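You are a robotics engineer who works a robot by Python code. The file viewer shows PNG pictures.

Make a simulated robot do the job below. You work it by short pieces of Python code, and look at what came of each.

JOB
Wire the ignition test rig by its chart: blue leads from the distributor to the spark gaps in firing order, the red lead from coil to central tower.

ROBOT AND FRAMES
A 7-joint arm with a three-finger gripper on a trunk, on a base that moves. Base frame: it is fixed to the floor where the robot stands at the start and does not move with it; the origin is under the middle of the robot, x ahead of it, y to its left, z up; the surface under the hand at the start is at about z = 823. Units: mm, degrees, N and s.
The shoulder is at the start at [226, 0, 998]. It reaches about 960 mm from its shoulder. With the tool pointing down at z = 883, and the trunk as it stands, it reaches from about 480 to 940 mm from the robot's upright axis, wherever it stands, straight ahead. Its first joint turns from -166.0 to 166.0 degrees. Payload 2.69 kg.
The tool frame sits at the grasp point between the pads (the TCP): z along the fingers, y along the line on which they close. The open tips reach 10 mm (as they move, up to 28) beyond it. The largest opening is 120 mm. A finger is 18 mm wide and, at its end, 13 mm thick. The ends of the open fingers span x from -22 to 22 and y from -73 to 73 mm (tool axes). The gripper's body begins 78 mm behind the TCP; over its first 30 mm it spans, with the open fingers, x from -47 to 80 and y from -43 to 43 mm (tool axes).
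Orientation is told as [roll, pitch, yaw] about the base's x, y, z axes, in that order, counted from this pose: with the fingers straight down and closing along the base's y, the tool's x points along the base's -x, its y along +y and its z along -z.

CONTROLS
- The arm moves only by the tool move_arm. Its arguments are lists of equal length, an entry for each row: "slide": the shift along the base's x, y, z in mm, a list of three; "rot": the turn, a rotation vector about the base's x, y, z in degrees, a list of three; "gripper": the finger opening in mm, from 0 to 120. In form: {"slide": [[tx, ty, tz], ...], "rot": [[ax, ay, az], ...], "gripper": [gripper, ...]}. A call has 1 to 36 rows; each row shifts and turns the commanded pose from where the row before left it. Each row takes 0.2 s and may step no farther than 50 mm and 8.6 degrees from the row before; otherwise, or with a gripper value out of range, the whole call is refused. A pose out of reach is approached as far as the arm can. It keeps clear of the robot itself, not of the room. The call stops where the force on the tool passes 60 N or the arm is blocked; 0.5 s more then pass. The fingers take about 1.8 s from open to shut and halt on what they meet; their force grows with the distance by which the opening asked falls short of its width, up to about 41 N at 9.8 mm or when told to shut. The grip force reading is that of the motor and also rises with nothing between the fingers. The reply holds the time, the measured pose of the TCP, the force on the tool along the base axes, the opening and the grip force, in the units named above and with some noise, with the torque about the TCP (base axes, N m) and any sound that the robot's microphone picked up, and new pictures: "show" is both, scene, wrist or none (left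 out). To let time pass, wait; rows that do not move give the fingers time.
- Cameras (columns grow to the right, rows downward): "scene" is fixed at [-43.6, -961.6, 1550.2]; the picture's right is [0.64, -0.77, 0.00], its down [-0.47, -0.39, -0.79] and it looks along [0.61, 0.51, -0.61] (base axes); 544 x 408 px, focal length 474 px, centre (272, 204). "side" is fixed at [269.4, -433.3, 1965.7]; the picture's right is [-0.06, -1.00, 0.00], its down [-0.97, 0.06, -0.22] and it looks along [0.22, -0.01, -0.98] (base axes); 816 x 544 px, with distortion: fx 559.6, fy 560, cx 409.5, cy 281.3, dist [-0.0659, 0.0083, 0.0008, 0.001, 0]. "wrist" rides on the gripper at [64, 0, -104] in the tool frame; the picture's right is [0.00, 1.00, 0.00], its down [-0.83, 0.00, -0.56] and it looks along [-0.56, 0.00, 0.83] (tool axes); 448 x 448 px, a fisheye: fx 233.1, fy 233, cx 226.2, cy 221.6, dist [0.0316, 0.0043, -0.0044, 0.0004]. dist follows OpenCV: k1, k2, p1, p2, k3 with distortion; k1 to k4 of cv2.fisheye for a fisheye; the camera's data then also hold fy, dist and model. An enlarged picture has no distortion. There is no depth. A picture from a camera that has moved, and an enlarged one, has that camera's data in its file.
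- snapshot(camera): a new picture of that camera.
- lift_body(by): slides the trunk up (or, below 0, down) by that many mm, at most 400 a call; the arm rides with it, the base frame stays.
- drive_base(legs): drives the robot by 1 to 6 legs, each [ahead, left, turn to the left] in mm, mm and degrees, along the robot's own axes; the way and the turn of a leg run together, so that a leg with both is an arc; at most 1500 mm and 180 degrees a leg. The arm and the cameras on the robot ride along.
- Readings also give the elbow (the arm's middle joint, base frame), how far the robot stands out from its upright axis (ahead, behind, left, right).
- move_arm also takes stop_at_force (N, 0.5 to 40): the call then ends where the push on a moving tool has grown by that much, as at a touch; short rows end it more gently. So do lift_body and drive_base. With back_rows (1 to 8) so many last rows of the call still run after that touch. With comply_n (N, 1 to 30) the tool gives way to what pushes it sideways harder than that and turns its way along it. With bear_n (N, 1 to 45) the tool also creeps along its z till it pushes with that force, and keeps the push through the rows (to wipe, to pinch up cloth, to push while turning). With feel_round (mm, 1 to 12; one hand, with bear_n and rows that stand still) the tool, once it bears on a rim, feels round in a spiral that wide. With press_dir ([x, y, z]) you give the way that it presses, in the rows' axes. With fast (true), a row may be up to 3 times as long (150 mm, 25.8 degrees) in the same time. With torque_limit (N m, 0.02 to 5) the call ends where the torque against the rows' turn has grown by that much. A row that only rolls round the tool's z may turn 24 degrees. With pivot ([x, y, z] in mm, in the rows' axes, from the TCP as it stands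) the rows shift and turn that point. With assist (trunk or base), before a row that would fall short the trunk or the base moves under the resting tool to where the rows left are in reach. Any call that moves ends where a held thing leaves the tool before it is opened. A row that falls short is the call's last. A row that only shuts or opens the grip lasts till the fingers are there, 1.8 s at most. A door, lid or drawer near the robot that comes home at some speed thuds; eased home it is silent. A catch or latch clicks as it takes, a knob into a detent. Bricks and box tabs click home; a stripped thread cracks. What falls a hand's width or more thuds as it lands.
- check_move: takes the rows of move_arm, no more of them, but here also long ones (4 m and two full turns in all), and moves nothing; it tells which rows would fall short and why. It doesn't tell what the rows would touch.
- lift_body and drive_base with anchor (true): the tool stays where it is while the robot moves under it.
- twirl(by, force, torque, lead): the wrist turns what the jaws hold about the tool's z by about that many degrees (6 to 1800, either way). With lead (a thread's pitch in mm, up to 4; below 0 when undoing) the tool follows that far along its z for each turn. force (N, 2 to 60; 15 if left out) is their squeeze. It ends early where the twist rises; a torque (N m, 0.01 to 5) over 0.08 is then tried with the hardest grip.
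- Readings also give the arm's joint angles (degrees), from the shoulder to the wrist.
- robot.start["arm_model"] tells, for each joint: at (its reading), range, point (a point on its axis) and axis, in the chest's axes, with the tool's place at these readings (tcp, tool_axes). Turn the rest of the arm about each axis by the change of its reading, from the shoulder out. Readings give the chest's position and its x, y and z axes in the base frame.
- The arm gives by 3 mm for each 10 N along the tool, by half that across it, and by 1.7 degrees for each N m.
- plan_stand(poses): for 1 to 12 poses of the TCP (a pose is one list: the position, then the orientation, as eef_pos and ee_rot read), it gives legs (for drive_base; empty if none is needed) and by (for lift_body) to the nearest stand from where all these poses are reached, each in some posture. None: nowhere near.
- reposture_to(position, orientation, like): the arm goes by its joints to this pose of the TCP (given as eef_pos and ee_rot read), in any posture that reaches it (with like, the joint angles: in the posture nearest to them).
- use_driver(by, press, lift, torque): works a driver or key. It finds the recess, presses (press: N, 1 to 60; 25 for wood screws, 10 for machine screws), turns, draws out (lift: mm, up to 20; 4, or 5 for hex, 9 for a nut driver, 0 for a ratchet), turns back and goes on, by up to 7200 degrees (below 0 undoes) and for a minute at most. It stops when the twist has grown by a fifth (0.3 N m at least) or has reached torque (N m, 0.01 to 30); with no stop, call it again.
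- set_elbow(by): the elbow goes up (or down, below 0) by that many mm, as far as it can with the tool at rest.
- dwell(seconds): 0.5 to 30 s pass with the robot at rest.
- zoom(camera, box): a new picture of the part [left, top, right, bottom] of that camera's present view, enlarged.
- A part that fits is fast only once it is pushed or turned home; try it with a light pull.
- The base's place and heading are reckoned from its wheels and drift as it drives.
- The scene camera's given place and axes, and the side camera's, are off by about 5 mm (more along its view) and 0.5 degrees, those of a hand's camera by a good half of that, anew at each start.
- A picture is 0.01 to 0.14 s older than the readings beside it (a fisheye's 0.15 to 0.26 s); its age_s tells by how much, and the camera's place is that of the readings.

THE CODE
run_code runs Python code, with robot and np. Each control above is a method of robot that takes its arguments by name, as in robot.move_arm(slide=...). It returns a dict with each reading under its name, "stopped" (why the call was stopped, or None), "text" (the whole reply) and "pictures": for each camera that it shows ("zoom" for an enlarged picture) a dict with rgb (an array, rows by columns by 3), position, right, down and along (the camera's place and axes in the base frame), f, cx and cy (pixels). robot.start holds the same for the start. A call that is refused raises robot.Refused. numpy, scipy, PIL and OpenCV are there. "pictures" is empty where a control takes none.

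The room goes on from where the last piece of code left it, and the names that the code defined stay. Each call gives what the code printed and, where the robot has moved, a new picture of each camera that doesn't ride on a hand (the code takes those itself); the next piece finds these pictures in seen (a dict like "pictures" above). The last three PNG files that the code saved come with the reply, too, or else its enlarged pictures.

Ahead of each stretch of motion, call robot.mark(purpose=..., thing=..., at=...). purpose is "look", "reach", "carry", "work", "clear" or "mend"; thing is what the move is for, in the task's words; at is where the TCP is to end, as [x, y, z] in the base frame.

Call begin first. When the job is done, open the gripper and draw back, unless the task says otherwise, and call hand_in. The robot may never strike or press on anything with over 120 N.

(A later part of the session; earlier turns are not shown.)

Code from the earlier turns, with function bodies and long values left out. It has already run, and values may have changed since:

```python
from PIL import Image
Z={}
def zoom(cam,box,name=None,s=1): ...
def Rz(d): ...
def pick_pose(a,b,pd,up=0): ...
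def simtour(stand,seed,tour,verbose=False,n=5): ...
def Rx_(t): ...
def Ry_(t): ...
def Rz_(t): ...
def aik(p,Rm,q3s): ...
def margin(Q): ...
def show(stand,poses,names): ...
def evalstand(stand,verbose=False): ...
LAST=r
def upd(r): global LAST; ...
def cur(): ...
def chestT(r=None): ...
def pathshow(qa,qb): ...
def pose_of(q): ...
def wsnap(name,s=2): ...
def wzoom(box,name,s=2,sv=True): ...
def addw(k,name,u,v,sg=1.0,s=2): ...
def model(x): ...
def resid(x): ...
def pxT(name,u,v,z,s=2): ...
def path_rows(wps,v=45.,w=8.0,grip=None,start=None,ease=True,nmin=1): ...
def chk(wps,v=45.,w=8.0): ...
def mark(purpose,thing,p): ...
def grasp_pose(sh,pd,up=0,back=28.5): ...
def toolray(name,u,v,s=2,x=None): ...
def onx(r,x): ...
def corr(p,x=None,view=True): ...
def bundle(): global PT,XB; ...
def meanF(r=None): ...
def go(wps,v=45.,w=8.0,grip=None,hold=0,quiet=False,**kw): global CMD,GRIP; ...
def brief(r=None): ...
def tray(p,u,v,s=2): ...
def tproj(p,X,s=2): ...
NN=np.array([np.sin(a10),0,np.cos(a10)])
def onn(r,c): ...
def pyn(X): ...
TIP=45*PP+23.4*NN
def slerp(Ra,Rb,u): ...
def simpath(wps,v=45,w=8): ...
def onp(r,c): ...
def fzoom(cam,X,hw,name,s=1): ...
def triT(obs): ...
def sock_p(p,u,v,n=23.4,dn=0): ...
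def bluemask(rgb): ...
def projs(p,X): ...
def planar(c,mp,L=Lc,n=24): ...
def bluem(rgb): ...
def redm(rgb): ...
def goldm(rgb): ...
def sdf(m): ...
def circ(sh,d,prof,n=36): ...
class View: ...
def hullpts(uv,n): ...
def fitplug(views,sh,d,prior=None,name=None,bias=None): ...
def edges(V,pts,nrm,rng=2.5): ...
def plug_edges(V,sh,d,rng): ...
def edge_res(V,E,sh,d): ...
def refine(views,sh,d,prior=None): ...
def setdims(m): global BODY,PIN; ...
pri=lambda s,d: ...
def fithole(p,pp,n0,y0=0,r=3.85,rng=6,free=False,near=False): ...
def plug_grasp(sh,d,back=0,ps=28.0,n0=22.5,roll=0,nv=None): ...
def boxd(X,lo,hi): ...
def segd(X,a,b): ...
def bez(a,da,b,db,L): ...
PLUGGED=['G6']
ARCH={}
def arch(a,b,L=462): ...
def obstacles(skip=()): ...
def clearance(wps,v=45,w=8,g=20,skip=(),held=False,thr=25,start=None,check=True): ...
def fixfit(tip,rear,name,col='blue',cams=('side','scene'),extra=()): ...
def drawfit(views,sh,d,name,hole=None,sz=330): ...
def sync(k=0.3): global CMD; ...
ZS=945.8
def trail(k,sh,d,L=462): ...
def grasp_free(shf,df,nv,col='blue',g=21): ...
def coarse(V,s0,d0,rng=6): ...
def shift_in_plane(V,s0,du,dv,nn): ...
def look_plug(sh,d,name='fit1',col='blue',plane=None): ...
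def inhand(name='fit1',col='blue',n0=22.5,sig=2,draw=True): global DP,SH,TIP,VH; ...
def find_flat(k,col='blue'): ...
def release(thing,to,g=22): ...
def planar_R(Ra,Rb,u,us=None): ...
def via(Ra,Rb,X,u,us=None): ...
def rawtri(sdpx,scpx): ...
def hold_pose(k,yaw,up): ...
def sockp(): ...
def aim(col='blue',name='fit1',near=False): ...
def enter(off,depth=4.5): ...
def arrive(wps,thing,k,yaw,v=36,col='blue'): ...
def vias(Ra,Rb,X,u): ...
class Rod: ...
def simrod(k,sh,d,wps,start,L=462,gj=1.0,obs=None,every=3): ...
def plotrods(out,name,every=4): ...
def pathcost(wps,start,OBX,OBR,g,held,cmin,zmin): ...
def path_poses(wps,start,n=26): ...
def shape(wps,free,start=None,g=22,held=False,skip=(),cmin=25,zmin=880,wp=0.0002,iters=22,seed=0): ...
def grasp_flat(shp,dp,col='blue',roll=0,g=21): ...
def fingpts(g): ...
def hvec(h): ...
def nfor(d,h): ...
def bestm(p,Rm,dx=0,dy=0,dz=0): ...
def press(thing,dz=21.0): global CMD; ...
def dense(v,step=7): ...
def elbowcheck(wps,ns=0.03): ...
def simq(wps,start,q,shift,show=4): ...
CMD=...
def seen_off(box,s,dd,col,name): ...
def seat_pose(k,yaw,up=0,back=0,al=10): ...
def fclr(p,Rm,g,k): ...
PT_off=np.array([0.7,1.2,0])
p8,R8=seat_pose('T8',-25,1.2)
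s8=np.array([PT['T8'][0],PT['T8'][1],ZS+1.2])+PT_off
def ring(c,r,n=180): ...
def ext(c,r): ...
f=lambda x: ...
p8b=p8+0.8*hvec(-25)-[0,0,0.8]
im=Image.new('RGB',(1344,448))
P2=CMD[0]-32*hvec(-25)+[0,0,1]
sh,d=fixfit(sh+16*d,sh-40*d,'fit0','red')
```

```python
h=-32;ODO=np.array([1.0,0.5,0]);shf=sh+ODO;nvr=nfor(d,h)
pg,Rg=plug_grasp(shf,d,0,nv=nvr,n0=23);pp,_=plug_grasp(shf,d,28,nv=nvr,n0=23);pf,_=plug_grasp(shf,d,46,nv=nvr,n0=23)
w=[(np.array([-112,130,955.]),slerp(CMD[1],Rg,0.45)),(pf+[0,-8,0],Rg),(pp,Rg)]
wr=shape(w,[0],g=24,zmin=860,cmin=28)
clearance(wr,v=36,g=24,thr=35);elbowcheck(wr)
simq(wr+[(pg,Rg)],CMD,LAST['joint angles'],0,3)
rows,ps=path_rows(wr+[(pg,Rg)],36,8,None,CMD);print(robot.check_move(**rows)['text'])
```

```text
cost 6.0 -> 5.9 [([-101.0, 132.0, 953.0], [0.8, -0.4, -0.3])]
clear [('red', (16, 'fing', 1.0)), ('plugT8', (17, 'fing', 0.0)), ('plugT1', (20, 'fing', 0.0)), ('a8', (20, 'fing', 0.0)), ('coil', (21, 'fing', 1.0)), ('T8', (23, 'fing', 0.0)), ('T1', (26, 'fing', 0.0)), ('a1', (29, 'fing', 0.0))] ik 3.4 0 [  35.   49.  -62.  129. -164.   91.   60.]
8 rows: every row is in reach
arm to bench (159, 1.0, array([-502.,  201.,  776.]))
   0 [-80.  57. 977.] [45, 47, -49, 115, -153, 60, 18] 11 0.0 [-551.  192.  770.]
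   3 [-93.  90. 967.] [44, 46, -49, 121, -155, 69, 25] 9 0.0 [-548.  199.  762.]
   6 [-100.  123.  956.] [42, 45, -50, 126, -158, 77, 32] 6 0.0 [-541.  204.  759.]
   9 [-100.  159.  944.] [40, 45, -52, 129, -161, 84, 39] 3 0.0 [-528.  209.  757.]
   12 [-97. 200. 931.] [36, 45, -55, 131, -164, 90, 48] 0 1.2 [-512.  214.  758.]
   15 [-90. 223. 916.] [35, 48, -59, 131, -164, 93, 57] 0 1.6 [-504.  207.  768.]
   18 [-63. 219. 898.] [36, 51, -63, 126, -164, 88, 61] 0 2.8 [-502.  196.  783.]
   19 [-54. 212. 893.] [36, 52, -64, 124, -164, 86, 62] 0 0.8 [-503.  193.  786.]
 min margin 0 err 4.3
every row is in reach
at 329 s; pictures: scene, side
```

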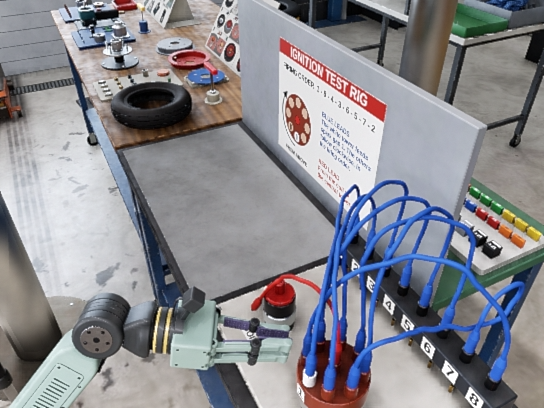

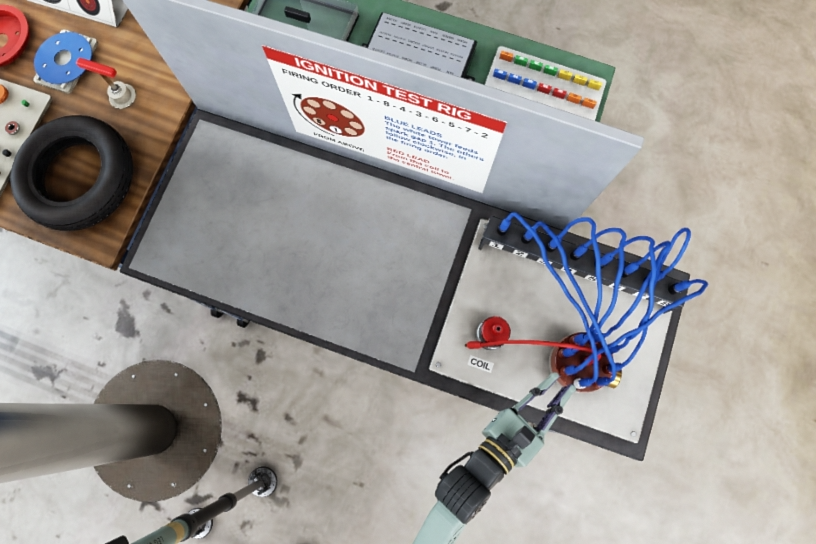

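```python
mark('reach','free plug of the red lead',pg)
r=go(wr,v=30,w=6,grip=24.5,hold=2);sync()
p=wzoom([146,115,306,275],'wm',2)
s1,d1=look_plug(shf,d,'fit0','red');print(s1,d1,shf,d)
```

```text
t 331.0 T [-76.1 223.8 905. ] F [ 0.3 -0.1 -0.2] open 24.3 0.0 q [36, 50, -62, 129, -164, 91, 61] el [-504, 200, 781] stop None
    meas-cmd [-0.7  0.2 -0.8] [-0.2  0.1 -0.1]
seen-expected (p,y,n) [-0.9 -0.3 -1. ] angles [-0.1  1. ] res 0.03
[-37.7 212.6 861.8] [-0.1  0.4 -0.9] [-37.2 212.2 860.6] [-0.1  0.4 -0.9]
at 331 s; pictures: scene, side, wm.png, fit0.png
```

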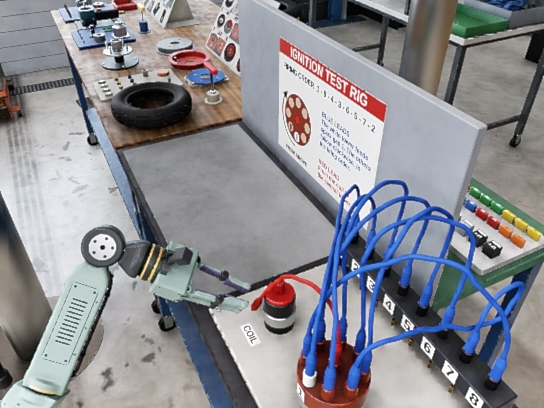

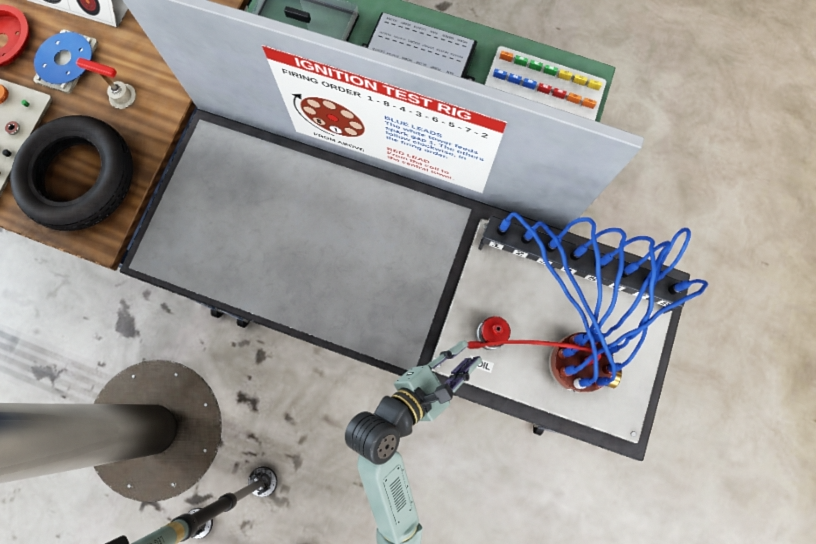

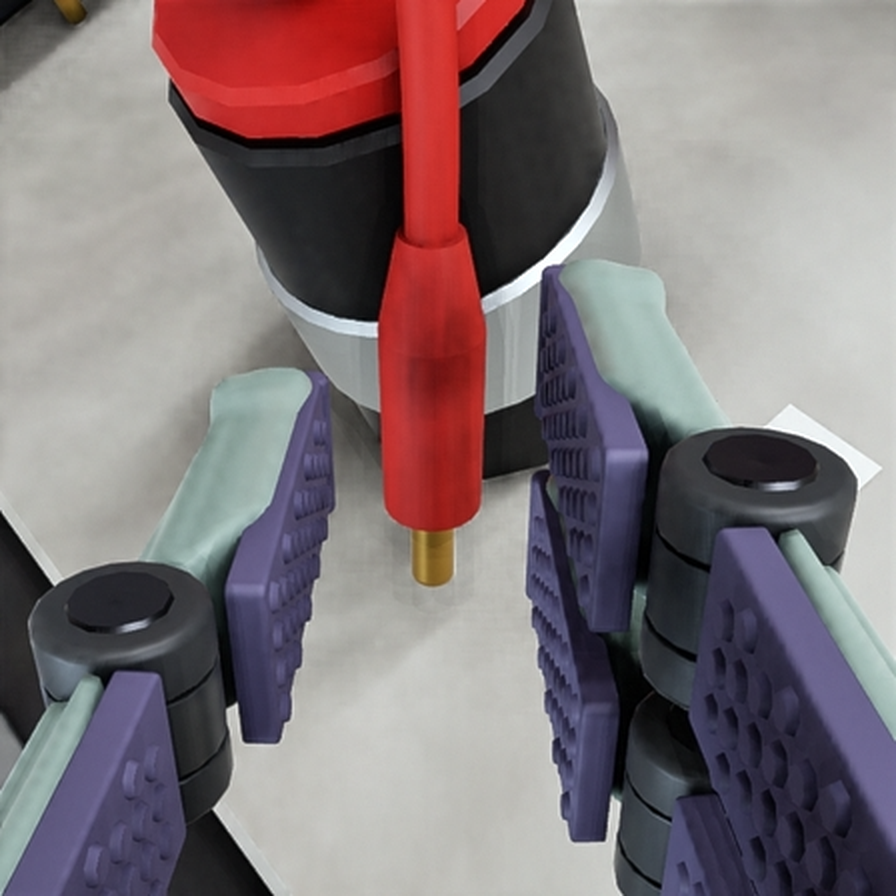

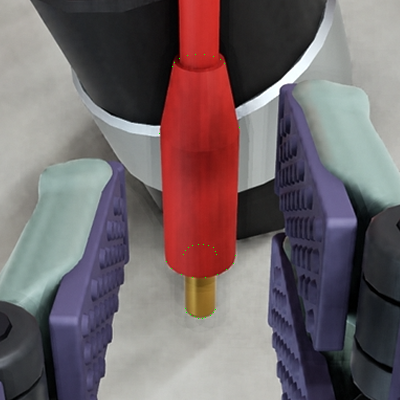

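```python
dm=d1+d;dm/=np.linalg.norm(dm)
pg,Rg=plug_grasp(s1,dm,0,nv=nvr,n0=22.7)
r=go([(pg,Rg)],v=9,grip=21,hold=1)
if not r['stopped'] and np.linalg.norm(meanF())<4:
    go([(pg,Rg)],grip=0,hold=2);inhand(col='red')
```

```text
t 332.3 T [-53.6 212.8 894.6] F [ 0.3 -0.6  0.6] open 20.3 0.1 q [36, 53, -65, 124, -164, 86, 63] el [-506, 189, 792] stop None
    meas-cmd [0.5 0.6 0.6] [-0.2 -0.  -0. ]
t 333.7 T [-53.5 212.5 894.4] F [ 0.  0. -0.] open 14.7 40.9 q [36, 53, -65, 124, -164, 86, 63] el [-506, 189, 792] stop None
    meas-cmd [0.5 0.3 0.4] [-0.2 -0.  -0. ]
in hand: shoulder [28.1 -0.5 21.5] tip [44.2 -0.7 21.5] angles [-0.8 -0.1] res 0.037
at 334 s; pictures: scene, side, fit1.png
```

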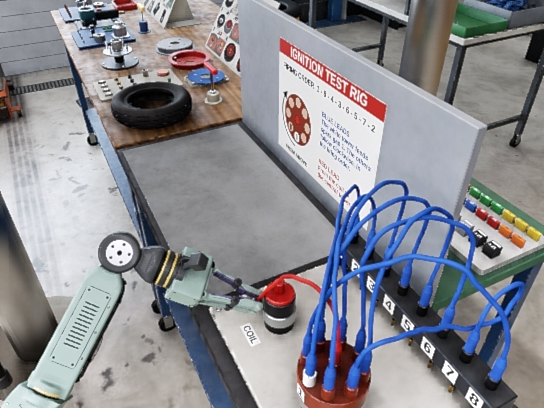

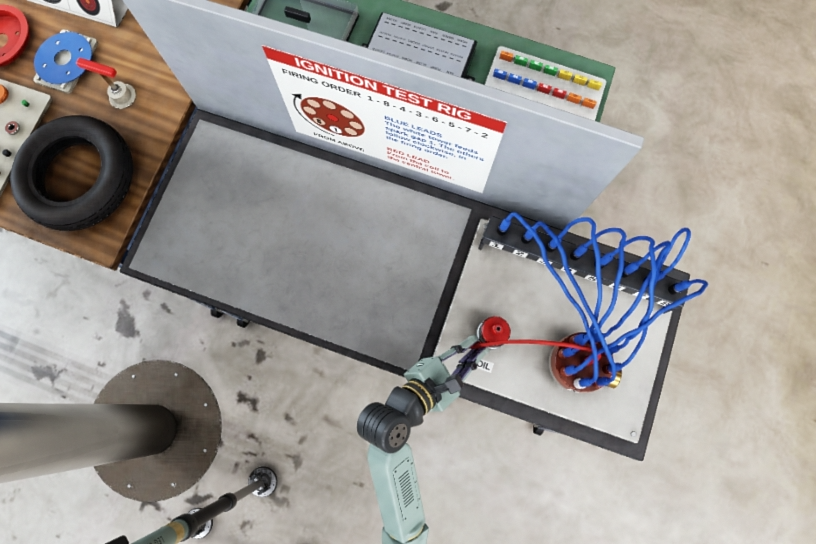

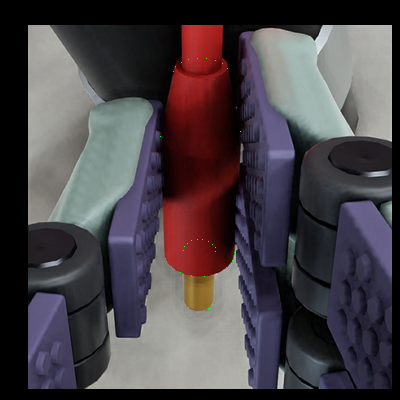

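```python
PT['C']=PT['C']+ODO
yaw=-5;ph,Rc=hold_pose('C',yaw,10);Rg=CMD[1]
wc3=[via(Rg,Rc,[-52,214,884],0.12),via(Rg,Rc,[-50,200,940],0.6),via(Rg,Rc,[-24,184,976],0.95),(ph,Rc)]
clearance(wc3+[(ph-[0,0,26],Rc)],v=25,g=15,skip=('red',),held=False,thr=45,check=False)
clearance(wc3,v=25,w=6,g=15,skip=('red',),held=True,thr=45);elbowcheck(wc3)
rows,ps=path_rows(wc3,8,2,None,CMD,ease=False)
def coild(X):
    r_=np.hypot(X[:,0]-PT['C'][0],X[:,1]-PT['C'][1]);o=[]
    for R0,zt in((29.7,880),(27.7,922),(9.5,ZS)): o.append(np.hypot(np.maximum(r_-R0,0),np.maximum(X[:,2]-zt,0)))
    return np.min(o)
for p,Rm in ps[::2]:
    X=p+np.array([TIP-t*DP for t in range(0,60,4)])@Rm.T;Fp=p+fingpts(15)@Rm.T
    print((p+Rm@TIP).round(),'plug',round(coild(X)-4),'fingers',round(coild(Fp)))
simq(wc3,CMD,LAST['joint angles'],0,3)
```

```text
clear [('C', (0, 'fing', 1.0)), ('coil', (5, 'fing', 0.04))] ik 0.0 0 [  50.   64.  -70.  116. -140.   43.   29.]
clear [('C', (5, 'held', 1.0)), ('coil', (5, 'fing', 0.04))] ik 0.0 0 [  49.   67.  -68.  116. -138.   44.   30.]
9 rows: every row is in reach
arm to bench (139, 0.0, array([-506.,  186.,  793.]))
[-39. 221. 848.] plug 6 fingers 3
[-49. 221. 860.] plug 16 fingers 13
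[-53. 220. 872.] plug 20 fingers 17
[-53. 218. 883.] plug 22 fingers 20
[-52. 215. 893.] plug 24 fingers 23
[-52. 211. 904.] plug 24 fingers 26
[-51. 207. 914.] plug 24 fingers 26
[-50. 203. 924.] plug 23 fingers 29
[-47. 199. 935.] plug 22 fingers 35
[-41. 194. 947.] plug 25 fingers 35
[-32. 188. 957.] plug 21 fingers 35
[-22. 184. 960.] plug 14 fingers 34
[ -9. 180. 958.] plug 8 fingers 30
   0 [-54. 212. 894.] [37, 53, -66, 124, -164, 86, 64] 0 0.0 [-506.  186.  793.]
   3 [-69. 213. 924.] [42, 55, -67, 128, -160, 81, 60] 4 0.0 [-530.  172.  802.]
   6 [-70. 209. 946.] [45, 57, -67, 129, -157, 74, 55] 7 0.0 [-548.  162.  812.]
   9 [-70. 202. 965.] [49, 58, -67, 128, -152, 66, 49] 12 0.0 [-567.  154.  820.]
   12 [-65. 195. 988.] [51, 62, -66, 126, -146, 58, 41] 18 0.0 [-578.  144.  838.]
   15 [ -47.  186. 1004.] [51, 65, -66, 120, -139, 49, 33] 25 0.0 [-579.  134.  859.]
   17 [ -23.  180. 1000.] [49, 66, -67, 116, -137, 45, 29] 27 0.0 [-566.  133.  865.]
 min margin 0 err 0.0
at 334 s; pictures: scene, side
```

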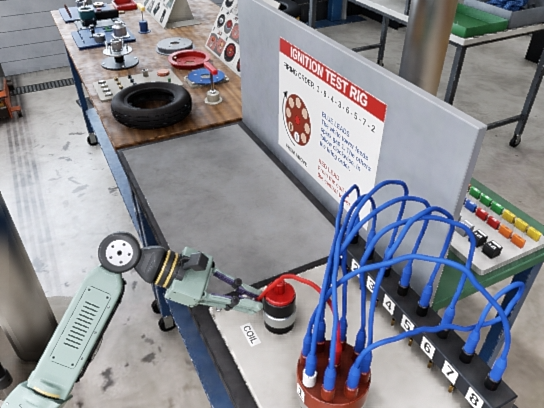

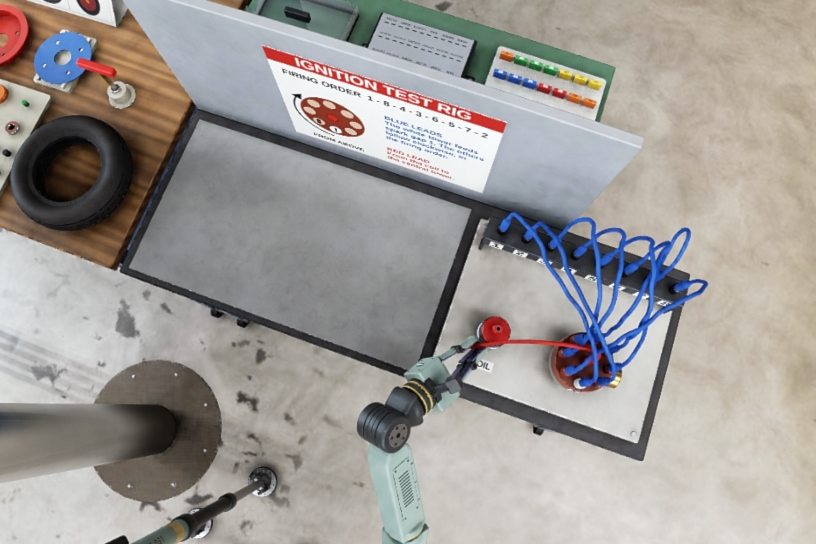

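```python
off=arrive(wc3,'red lead to the coil','C',yaw,v=24,col='red');print(off)
```

```text
t 335.8 T [-23.7 179.5 999. ] F [-0.   0.2 -0.3] open 14.7 41.0 q [47, 63, -64, 116, -137, 48, 25] el [-557, 142, 846] stop None
    meas-cmd [-1.  -0.3 -0.7] [ 0. -0.  0.]
in hand: shoulder [28.3 -0.6 21.6] tip [44.4 -0.8 21.5] angles [-0.9 -0.3] res 0.033
hole-tip (p,y,n) [ 9.4 -1.2 -2.4] r 3.925 score 8.4
t 337.3 T [-24.6 180.7 987.8] F [ 0.4 -0.3  2.1] open 14.7 41.4 q [48, 62, -66, 116, -139, 46, 26] el [-562, 144, 842] stop None
    meas-cmd [ 0.5 -0.3  2.3] [-0.  -0.2  0.1]
[41.2 -0.4 20.7] [44.4 -0.8 21.5]
[ 9.4 -1.2 -2.4]
at 337 s; pictures: scene, side, fit0.png, we.png
```

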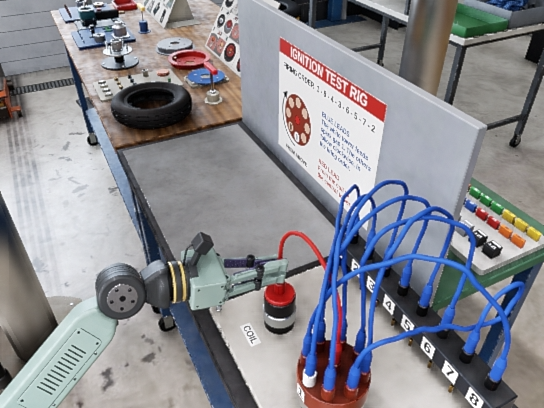

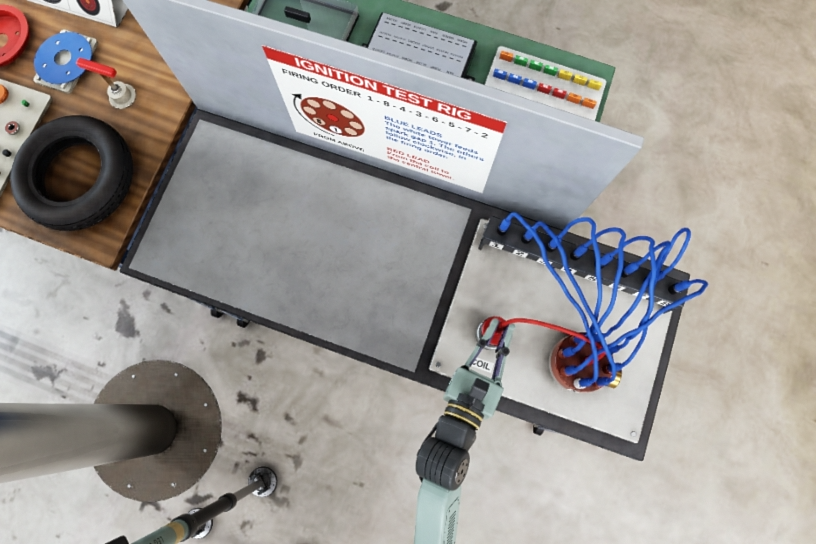

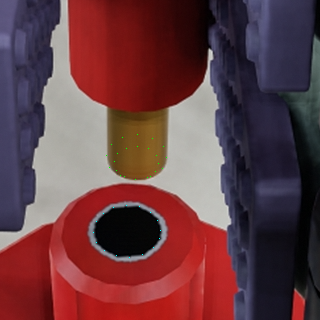

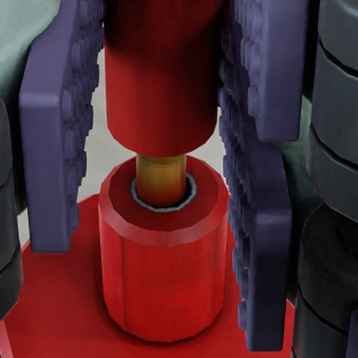

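```python
mark('work','press home the red plug in the coil',CMD[0]-[0,0,11])
p1=CMD[0]+[0.1,-0.2,0]
r=go([(p1-[0,0,3],None),(p1-[0,0,23],None)],v=3.2,stop_at_force=32,hold=2);snap='snap' in r['text']
wzoom([191,205,261,265],'wd',sv=False)
if snap and not r['stopped']:
    F=meanF()[2];mark('work','light pull on the red plug in the coil',cur()[0])
    go([(CMD[0]+[0,0,(F+4)/1.75],None)],v=6,hold=2)
wzoom([191,205,261,265],'we',sv=False)
im=Image.new('RGB',(896,448))
for i,k in enumerate(('wd','we')): im.paste(Image.fromarray(Z[k]['rgb']),(448*i,0))
im.save('wf.png')
```

```text
t 339.5 T [-25.  181.6 972.9] F [ 3.9 -0.1 19.3] open 14.7 40.6 q [49, 59, -67, 116, -141, 44, 24] el [-566, 153, 824] stop None
    heard: snap
    meas-cmd [-0.   0.8 10.4] [-0.4 -1.5 -0. ]
t 340.6 T [-23.5 181.  974.5] F [-0.5 -0.1 -4.8] open 14.7 40.5 q [49, 60, -66, 116, -139, 46, 25] el [-560, 148, 829] stop None
    meas-cmd [ 1.4  0.1 -1.3] [ 0.1  0.4 -0.3]
at 341 s; pictures: scene, side, wf.png
```

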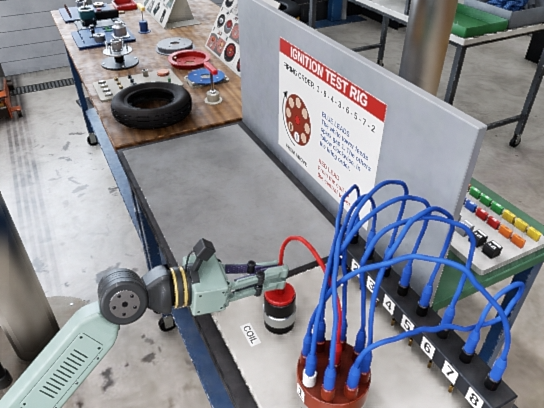

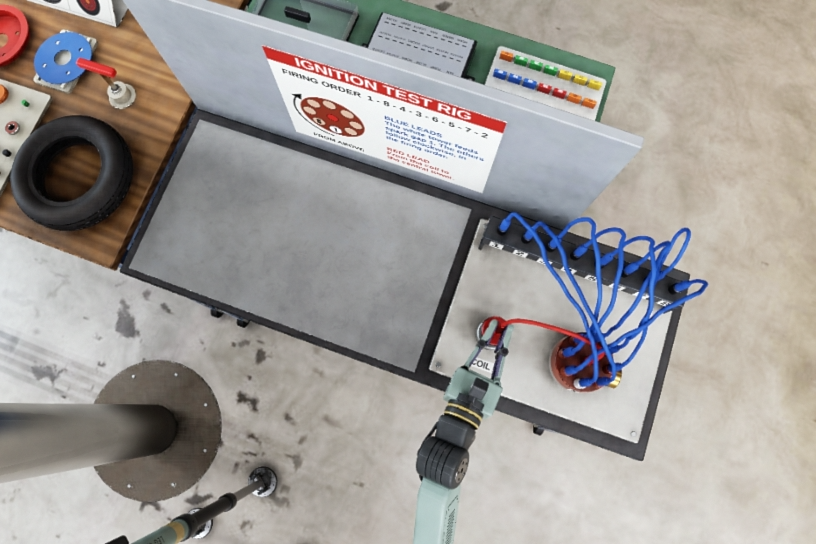

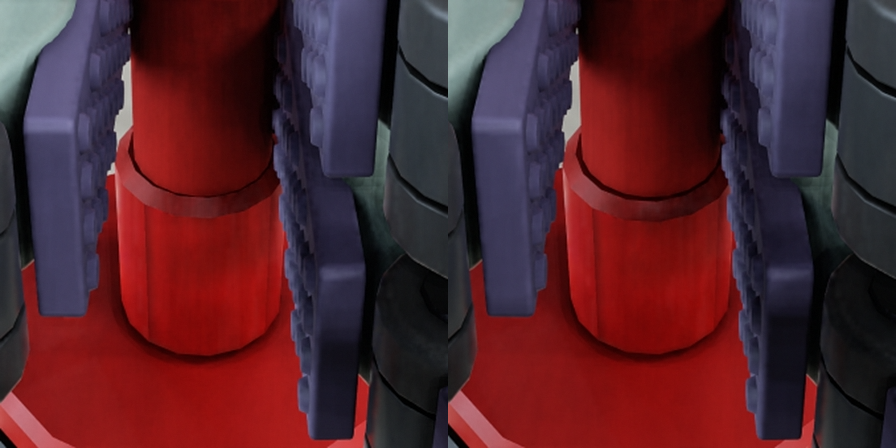

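```python
PLUGGED.append('C')
P3=CMD[0]-135*hvec(yaw)+[0,0,20]
release('red plug in the coil',P3,24)
r=go([(CMD[0]-35*hvec(yaw)+[0,0,2],None),(P3,None)],v=26,grip=lambda u:24+70*max(0,(u-0.15)/0.85),hold=2)
p=robot.snapshot(camera='wrist')['pictures']['wrist'];Image.fromarray(p['rgb']).resize((896,896)).save('wa.png')
```

```text
t 343.0 T [-159.3  192.8  996.1] F [-0.5  0.  -0.1] open 93.4 0.1 q [69, 57, -67, 136, -128, 52, 22] el [-674, 164, 815] stop None
    meas-cmd [0.2 0.3 0.3] [-0.1 -0.1 -0.4]
at 343 s; pictures: scene, side, wa.png
```

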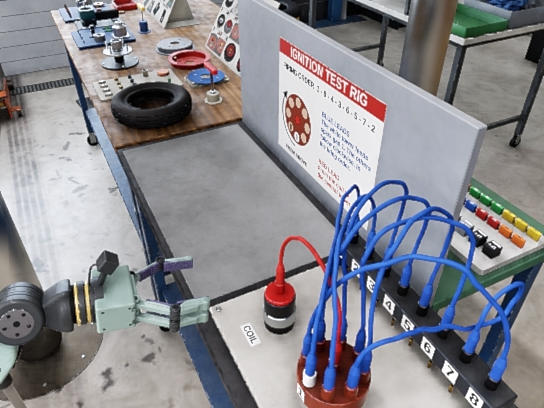

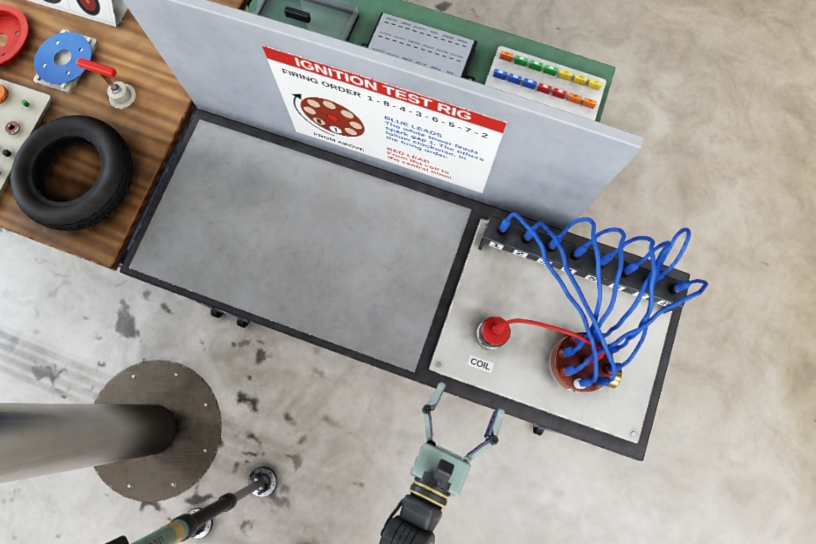

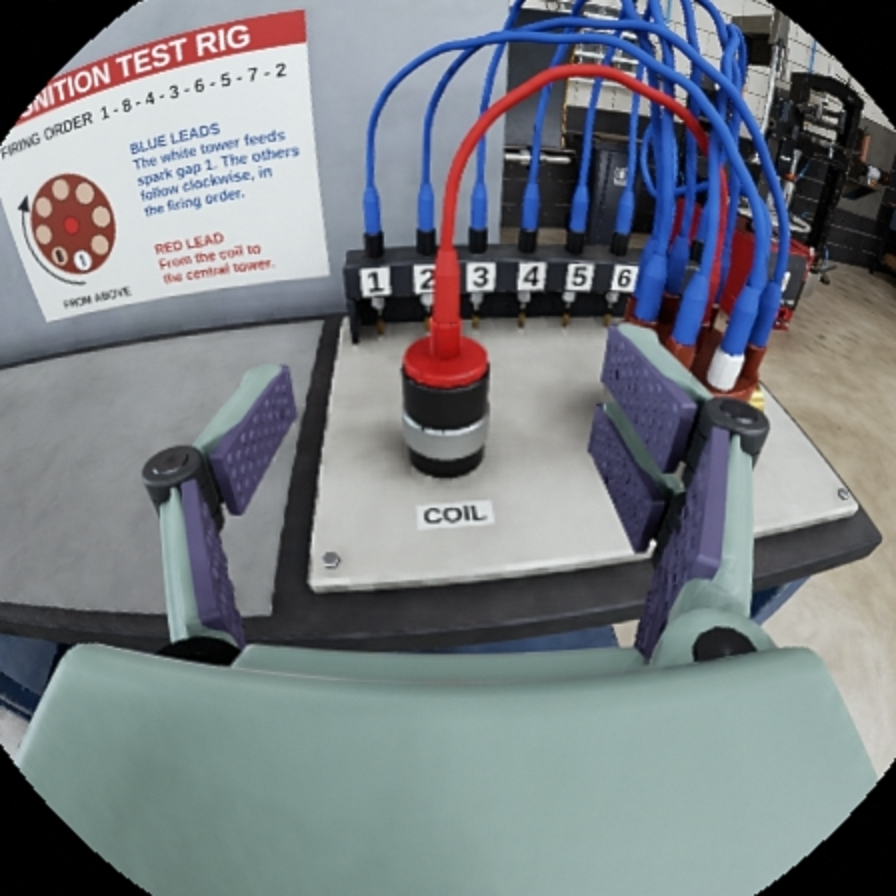

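```python
def sheet(ps,name,nc=3):
    nr=(len(ps)+nc-1)//nc;im=Image.new('RGB',(448*nc,448*nr))
    for i,p in enumerate(ps): im.paste(Image.fromarray(p['rgb']).resize((448,int(448*p['rgb'].shape[0]/p['rgb'].shape[1]))),(448*(i%nc),448*(i//nc)))
    im.save(name+'.png')
sheet([wzoom(b,'q',sv=False) for b in([178,95,224,141],[230,95,276,141],[278,97,324,143],[203,142,243,182],[310,130,356,176],[335,150,385,200])],'fa')
sheet([zoom('scene',b) for b in([445,335,505,380],[290,355,350,400],[325,350,385,395],[298,320,358,365],[255,262,315,307],[385,275,445,320])],'fb')
zoom('side',[480,195,730,400],'fc',1.5)
```

```text
at 343 s; pictures: fa.png, fb.png, fc.png
```

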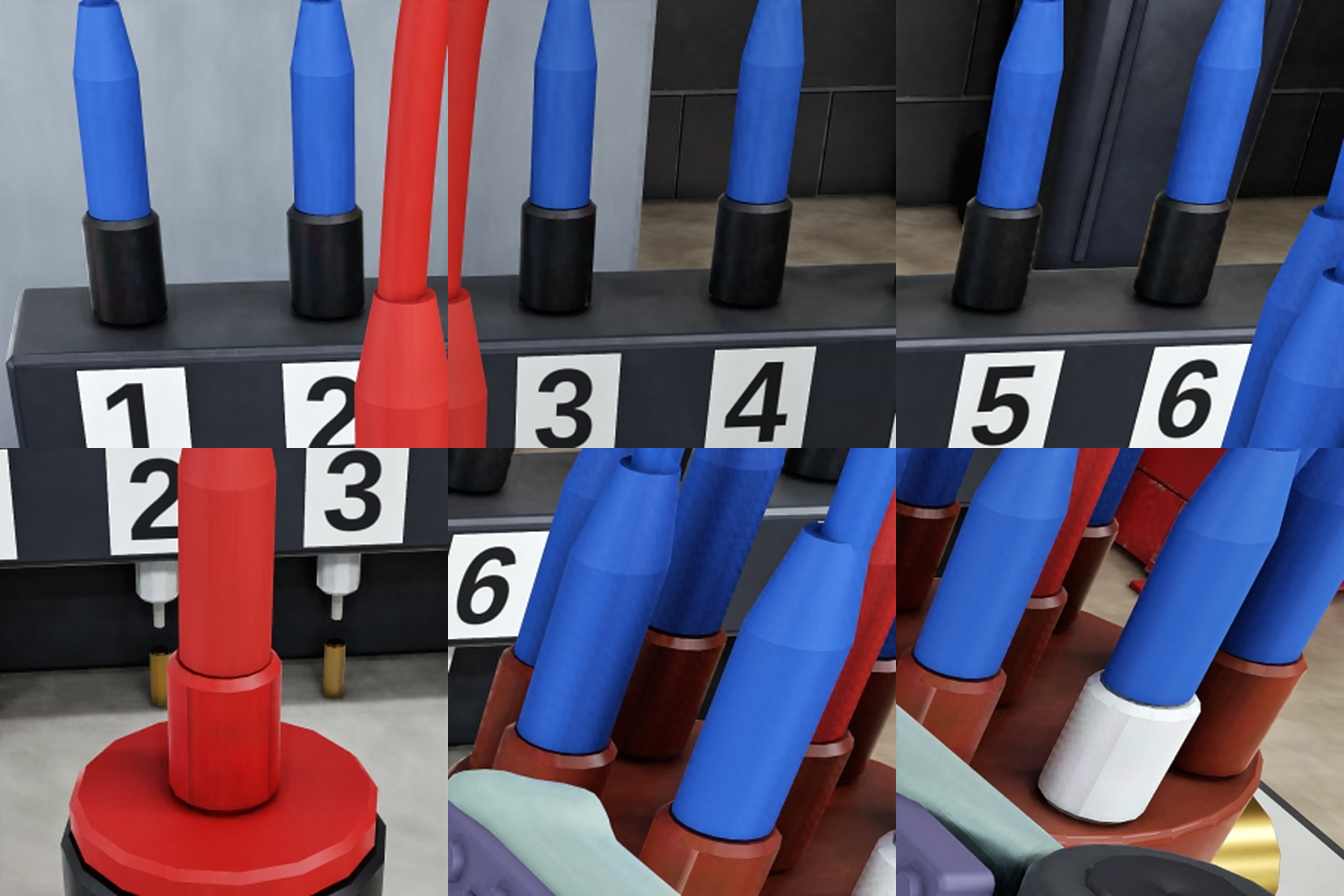

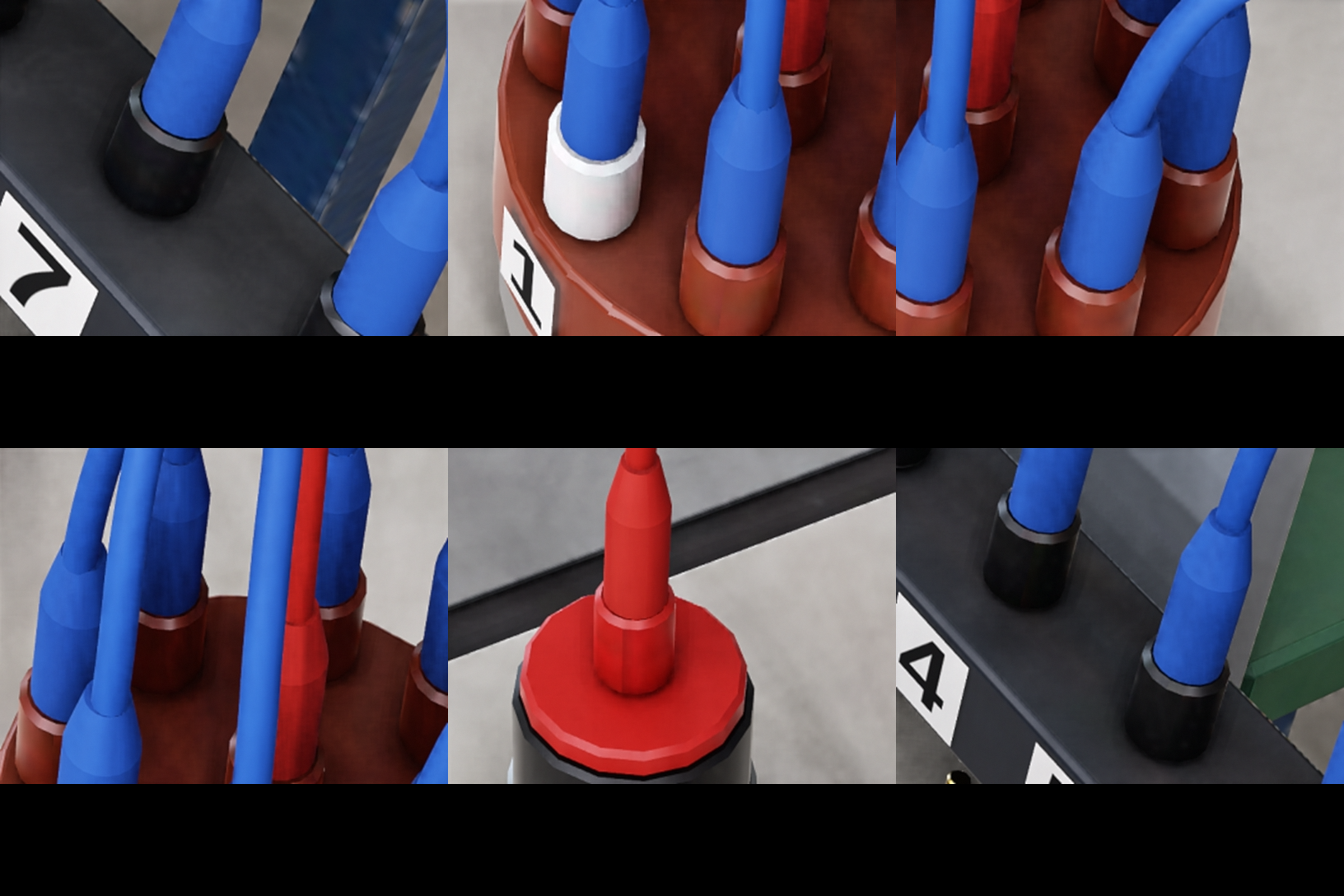

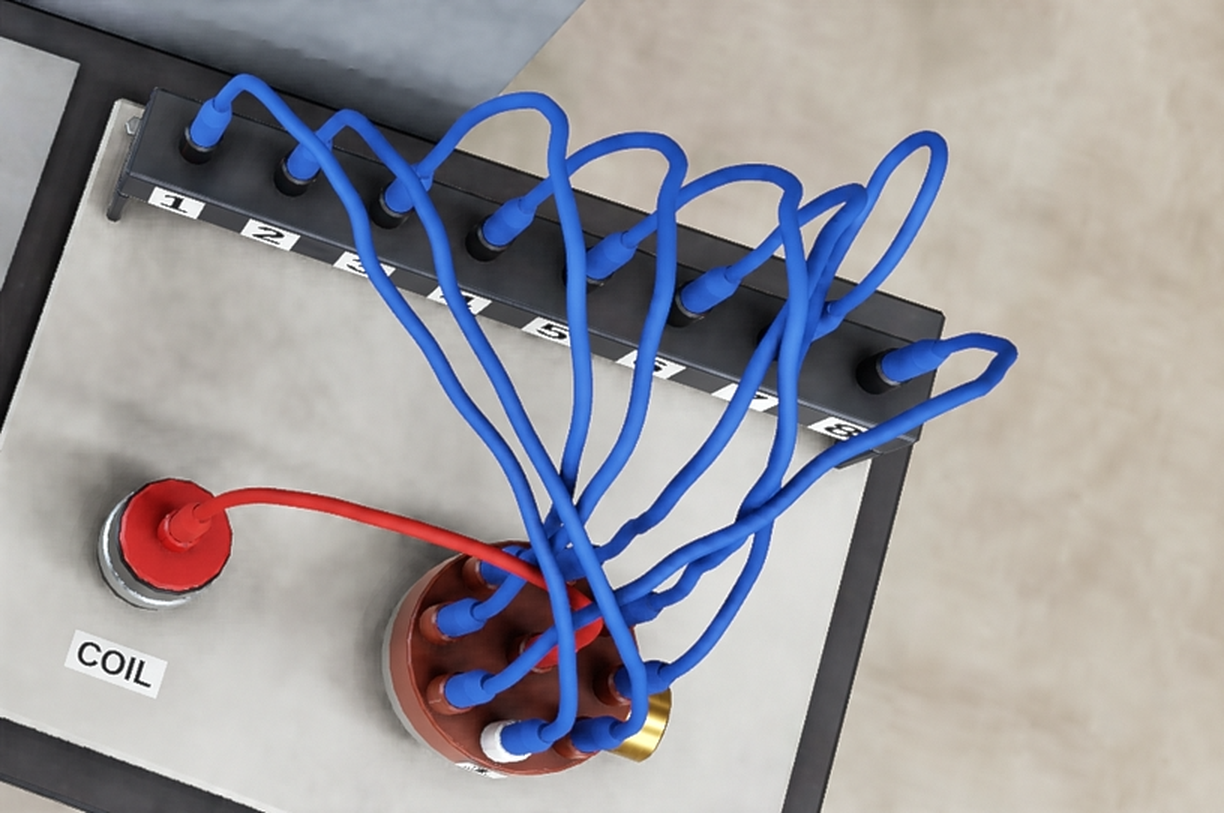

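```python
t=np.linspace(0,np.pi,25);ARCH['red']=np.c_[-2+12*np.sin(t),90.5-87.5*np.cos(t),990+95*np.sin(t)]
pre8=p8b-28*R8@NN
w8=[(p8b-72*hvec(-25)+[0,6,6],slerp(CMD[1],R8,0.85)),(pre8,R8)]
clearance(w8,v=26,g=40,skip=('a8','plugT8'),thr=40);elbowcheck(w8)
clearance([(p8b+[0,0,32],R8)],start=(p8b,R8),g=15,skip=('a8','plugT8'),thr=30,check=False)
mark('mend','blue plug of lead 8, which gave no snap',p8b)
r=go(w8,v=26,grip=19.8,hold=2);sync()
wzoom([166,135,286,255],'wl',2);V=View(Z['wl'],'tool','blue');P_,R_=CMD
s8b=s8+0.8*hvec(-25)-[0,0,0.8];print(np.round(ext(s8b,7.5)))
```

```text
clear [('plugT1', (14, 'fing', 1.0)), ('T8', (18, 'fing', 1.0)), ('T1', (20, 'fing', 1.0)), ('a1', (28, 'fing', 1.0)), ('plugT4', (34, 'fing', 1.0)), ('a4', (37, 'fing', 1.0)), ('T4', (40, 'fing', 1.0))] ik 0.0 11 [  53.   58.  -63.  115. -152.   54.   32.]
8 rows: every row is in reach
arm to bench (179, 1.0, array([-591.,  152.,  821.]))
clear [('T8', (0, 'fing', 0.0)), ('plugT1', (6, 'fing', 0.0)), ('T1', (7, 'fing', 0.0)), ('plugT4', (7, 'fing', 0.0)), ('a1', (9, 'fing', 0.67)), ('a4', (10, 'fing', 0.0)), ('T4', (13, 'fing', 0.0)), ('plugTC', (25, 'fing', 0.0)), ('red', (27, 'fing', 0.0))] ik 0.0 11 [  49.   63.  -60.  109. -150.   54.   33.]
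t 345.1 T [-75.1  56.2 975. ] F [ 0.4 -0.4  0.2] open 19.6 0.0 q [53, 58, -63, 114, -153, 54, 32] el [-590, 153, 821] stop None
    meas-cmd [1.2 0.8 0.8] [-0.3 -0.2 -0.1]
[365. 503. 521.]
at 345 s; pictures: scene, side, wl.png
```

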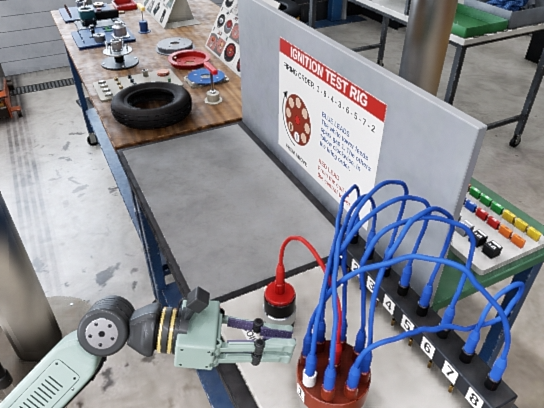

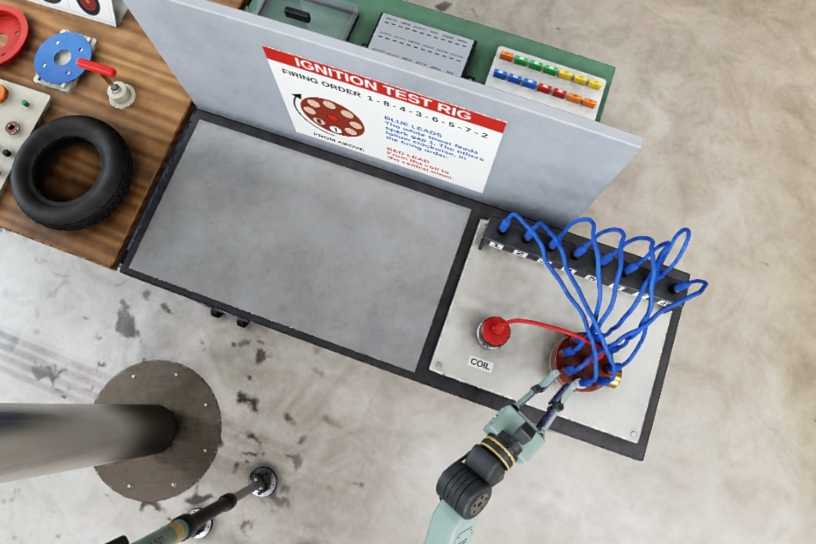

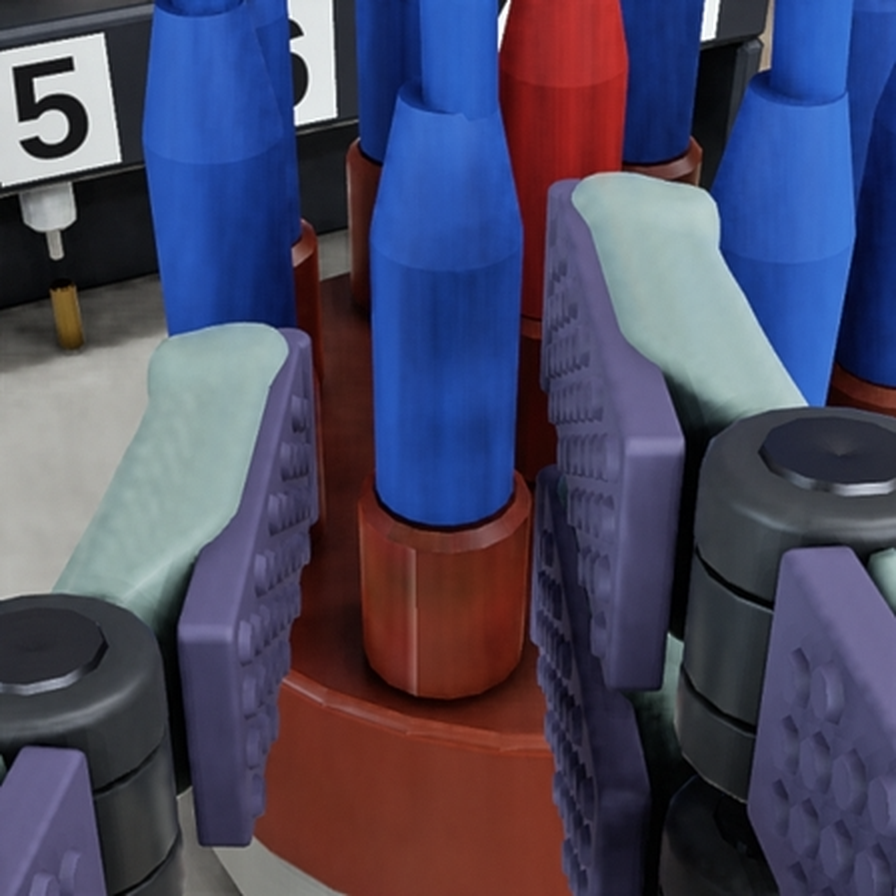

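```python
p8c=p8b-0.7*hvec(65)-[0,0,0.6]
r=go([(p8c,R8)],v=10,grip=19.8,hold=1)
if not r['stopped'] and np.linalg.norm(meanF())<4:
    go([(p8c,R8)],grip=0,hold=2);print(LAST['torque'])
    wzoom([191,205,261,265],'wd',sv=False)
    mark('work','test pull on the blue plug of lead 8',cur()[0])
    r=go([(CMD[0]+[0,0,4.2],None)],v=2.2,hold=2);print(LAST['torque'])
    wzoom([191,205,261,265],'we',sv=False)
    sheet([Z['wd'],Z['we']],'wf',2)
```

```text
t 346.2 T [-50.5  42.7 972.3] F [-0.7  0.7  0.4] open 19.6 0.1 q [50, 60, -63, 109, -153, 51, 33] el [-573, 147, 833] stop None
    meas-cmd [ 0.6 -0.3 -1.3] [-0.3 -0.1  0.1]
t 347.5 T [-49.1  43.1 974.5] F [ 0.2 -0.4  0.2] open 14.3 41.5 q [50, 61, -63, 109, -152, 51, 32] el [-571, 147, 835] stop None
    meas-cmd [2.1 0.1 0.9] [-0.1  0.4 -0. ]
[-0.02, 0.01, 0.05]
t 348.4 T [-49.   42.8 974.7] F [ 0.5  1.8 -8.9] open 14.3 41.3 q [50, 61, -63, 109, -151, 52, 32] el [-573, 146, 834] stop None
    meas-cmd [ 2.2 -0.1 -3.1] [0.4 0.7 0.4]
[0.2, 0.06, 0.08]
at 348 s; pictures: scene, side, wf.png
```

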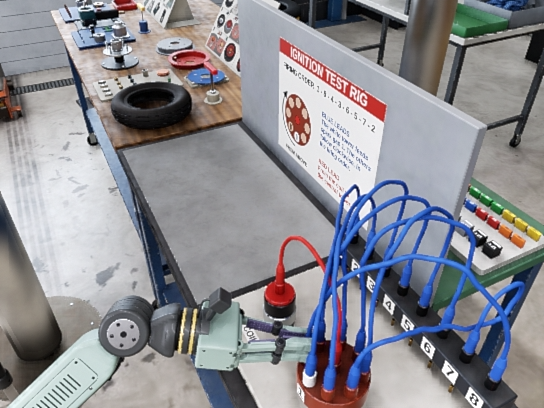

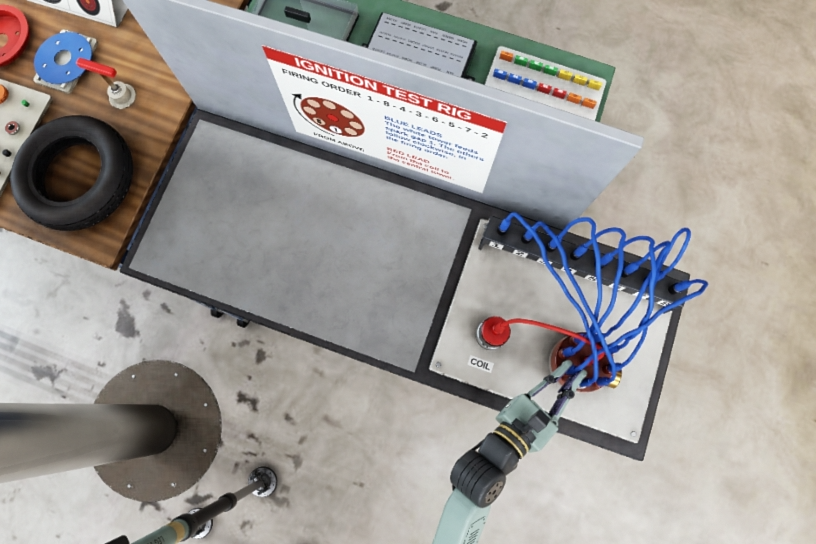

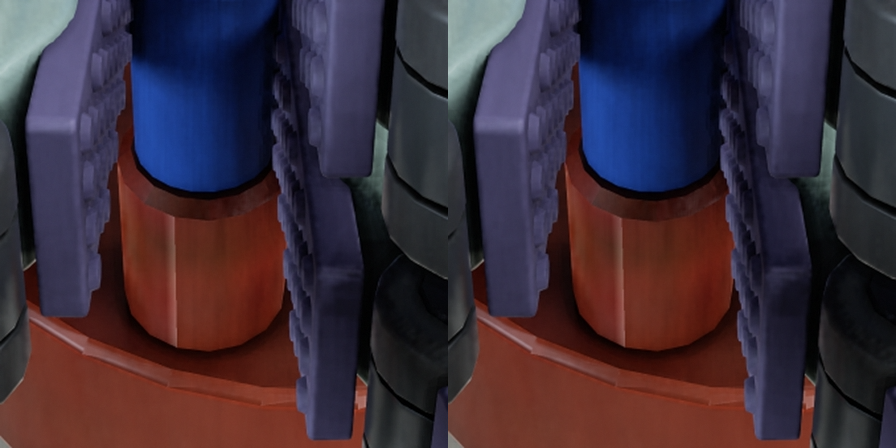

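```python
P4=CMD[0]-150*hvec(-20)+[0,0,18]
mark('clear','blue plug of lead 8',P4)
r=go([(CMD[0]+[0,0,-4.6],None)],v=3,hold=2)
wzoom([191,205,261,265],'wg',sv=False)
im=Image.new('RGB',(1440,480))
for i,k in enumerate(('wd','we','wg')): im.paste(Image.fromarray(Z[k]['rgb']).crop((120,110,280,270)).resize((480,480),Image.BICUBIC),(480*i,0))
im.save('wf.png')
for k in('wd','we','wg'): print(k,Z[k]['rgb'][184:204,198:208].mean(1).sum(1).round().astype(int).tolist())
```

```text
t 349.3 T [-49.4  43.  974.5] F [2.1 1.4 0.1] open 14.3 40.9 q [50, 60, -63, 109, -152, 51, 32] el [-573, 147, 837] stop None
    meas-cmd [1.8 0.  1.3] [ 0.  -0.   0.2]
wd [173, 171, 168, 163, 157, 150, 148, 94, 25, 10, 13, 14, 16, 14, 12, 39, 72, 77, 77, 79]
we [169, 168, 165, 162, 155, 150, 144, 90, 22, 8, 10, 9, 12, 12, 15, 11, 32, 71, 79, 75]
wg [167, 167, 166, 162, 159, 154, 155, 100, 25, 10, 12, 12, 15, 13, 9, 30, 64, 78, 80, 79]
at 349 s; pictures: scene, side, wf.png
```

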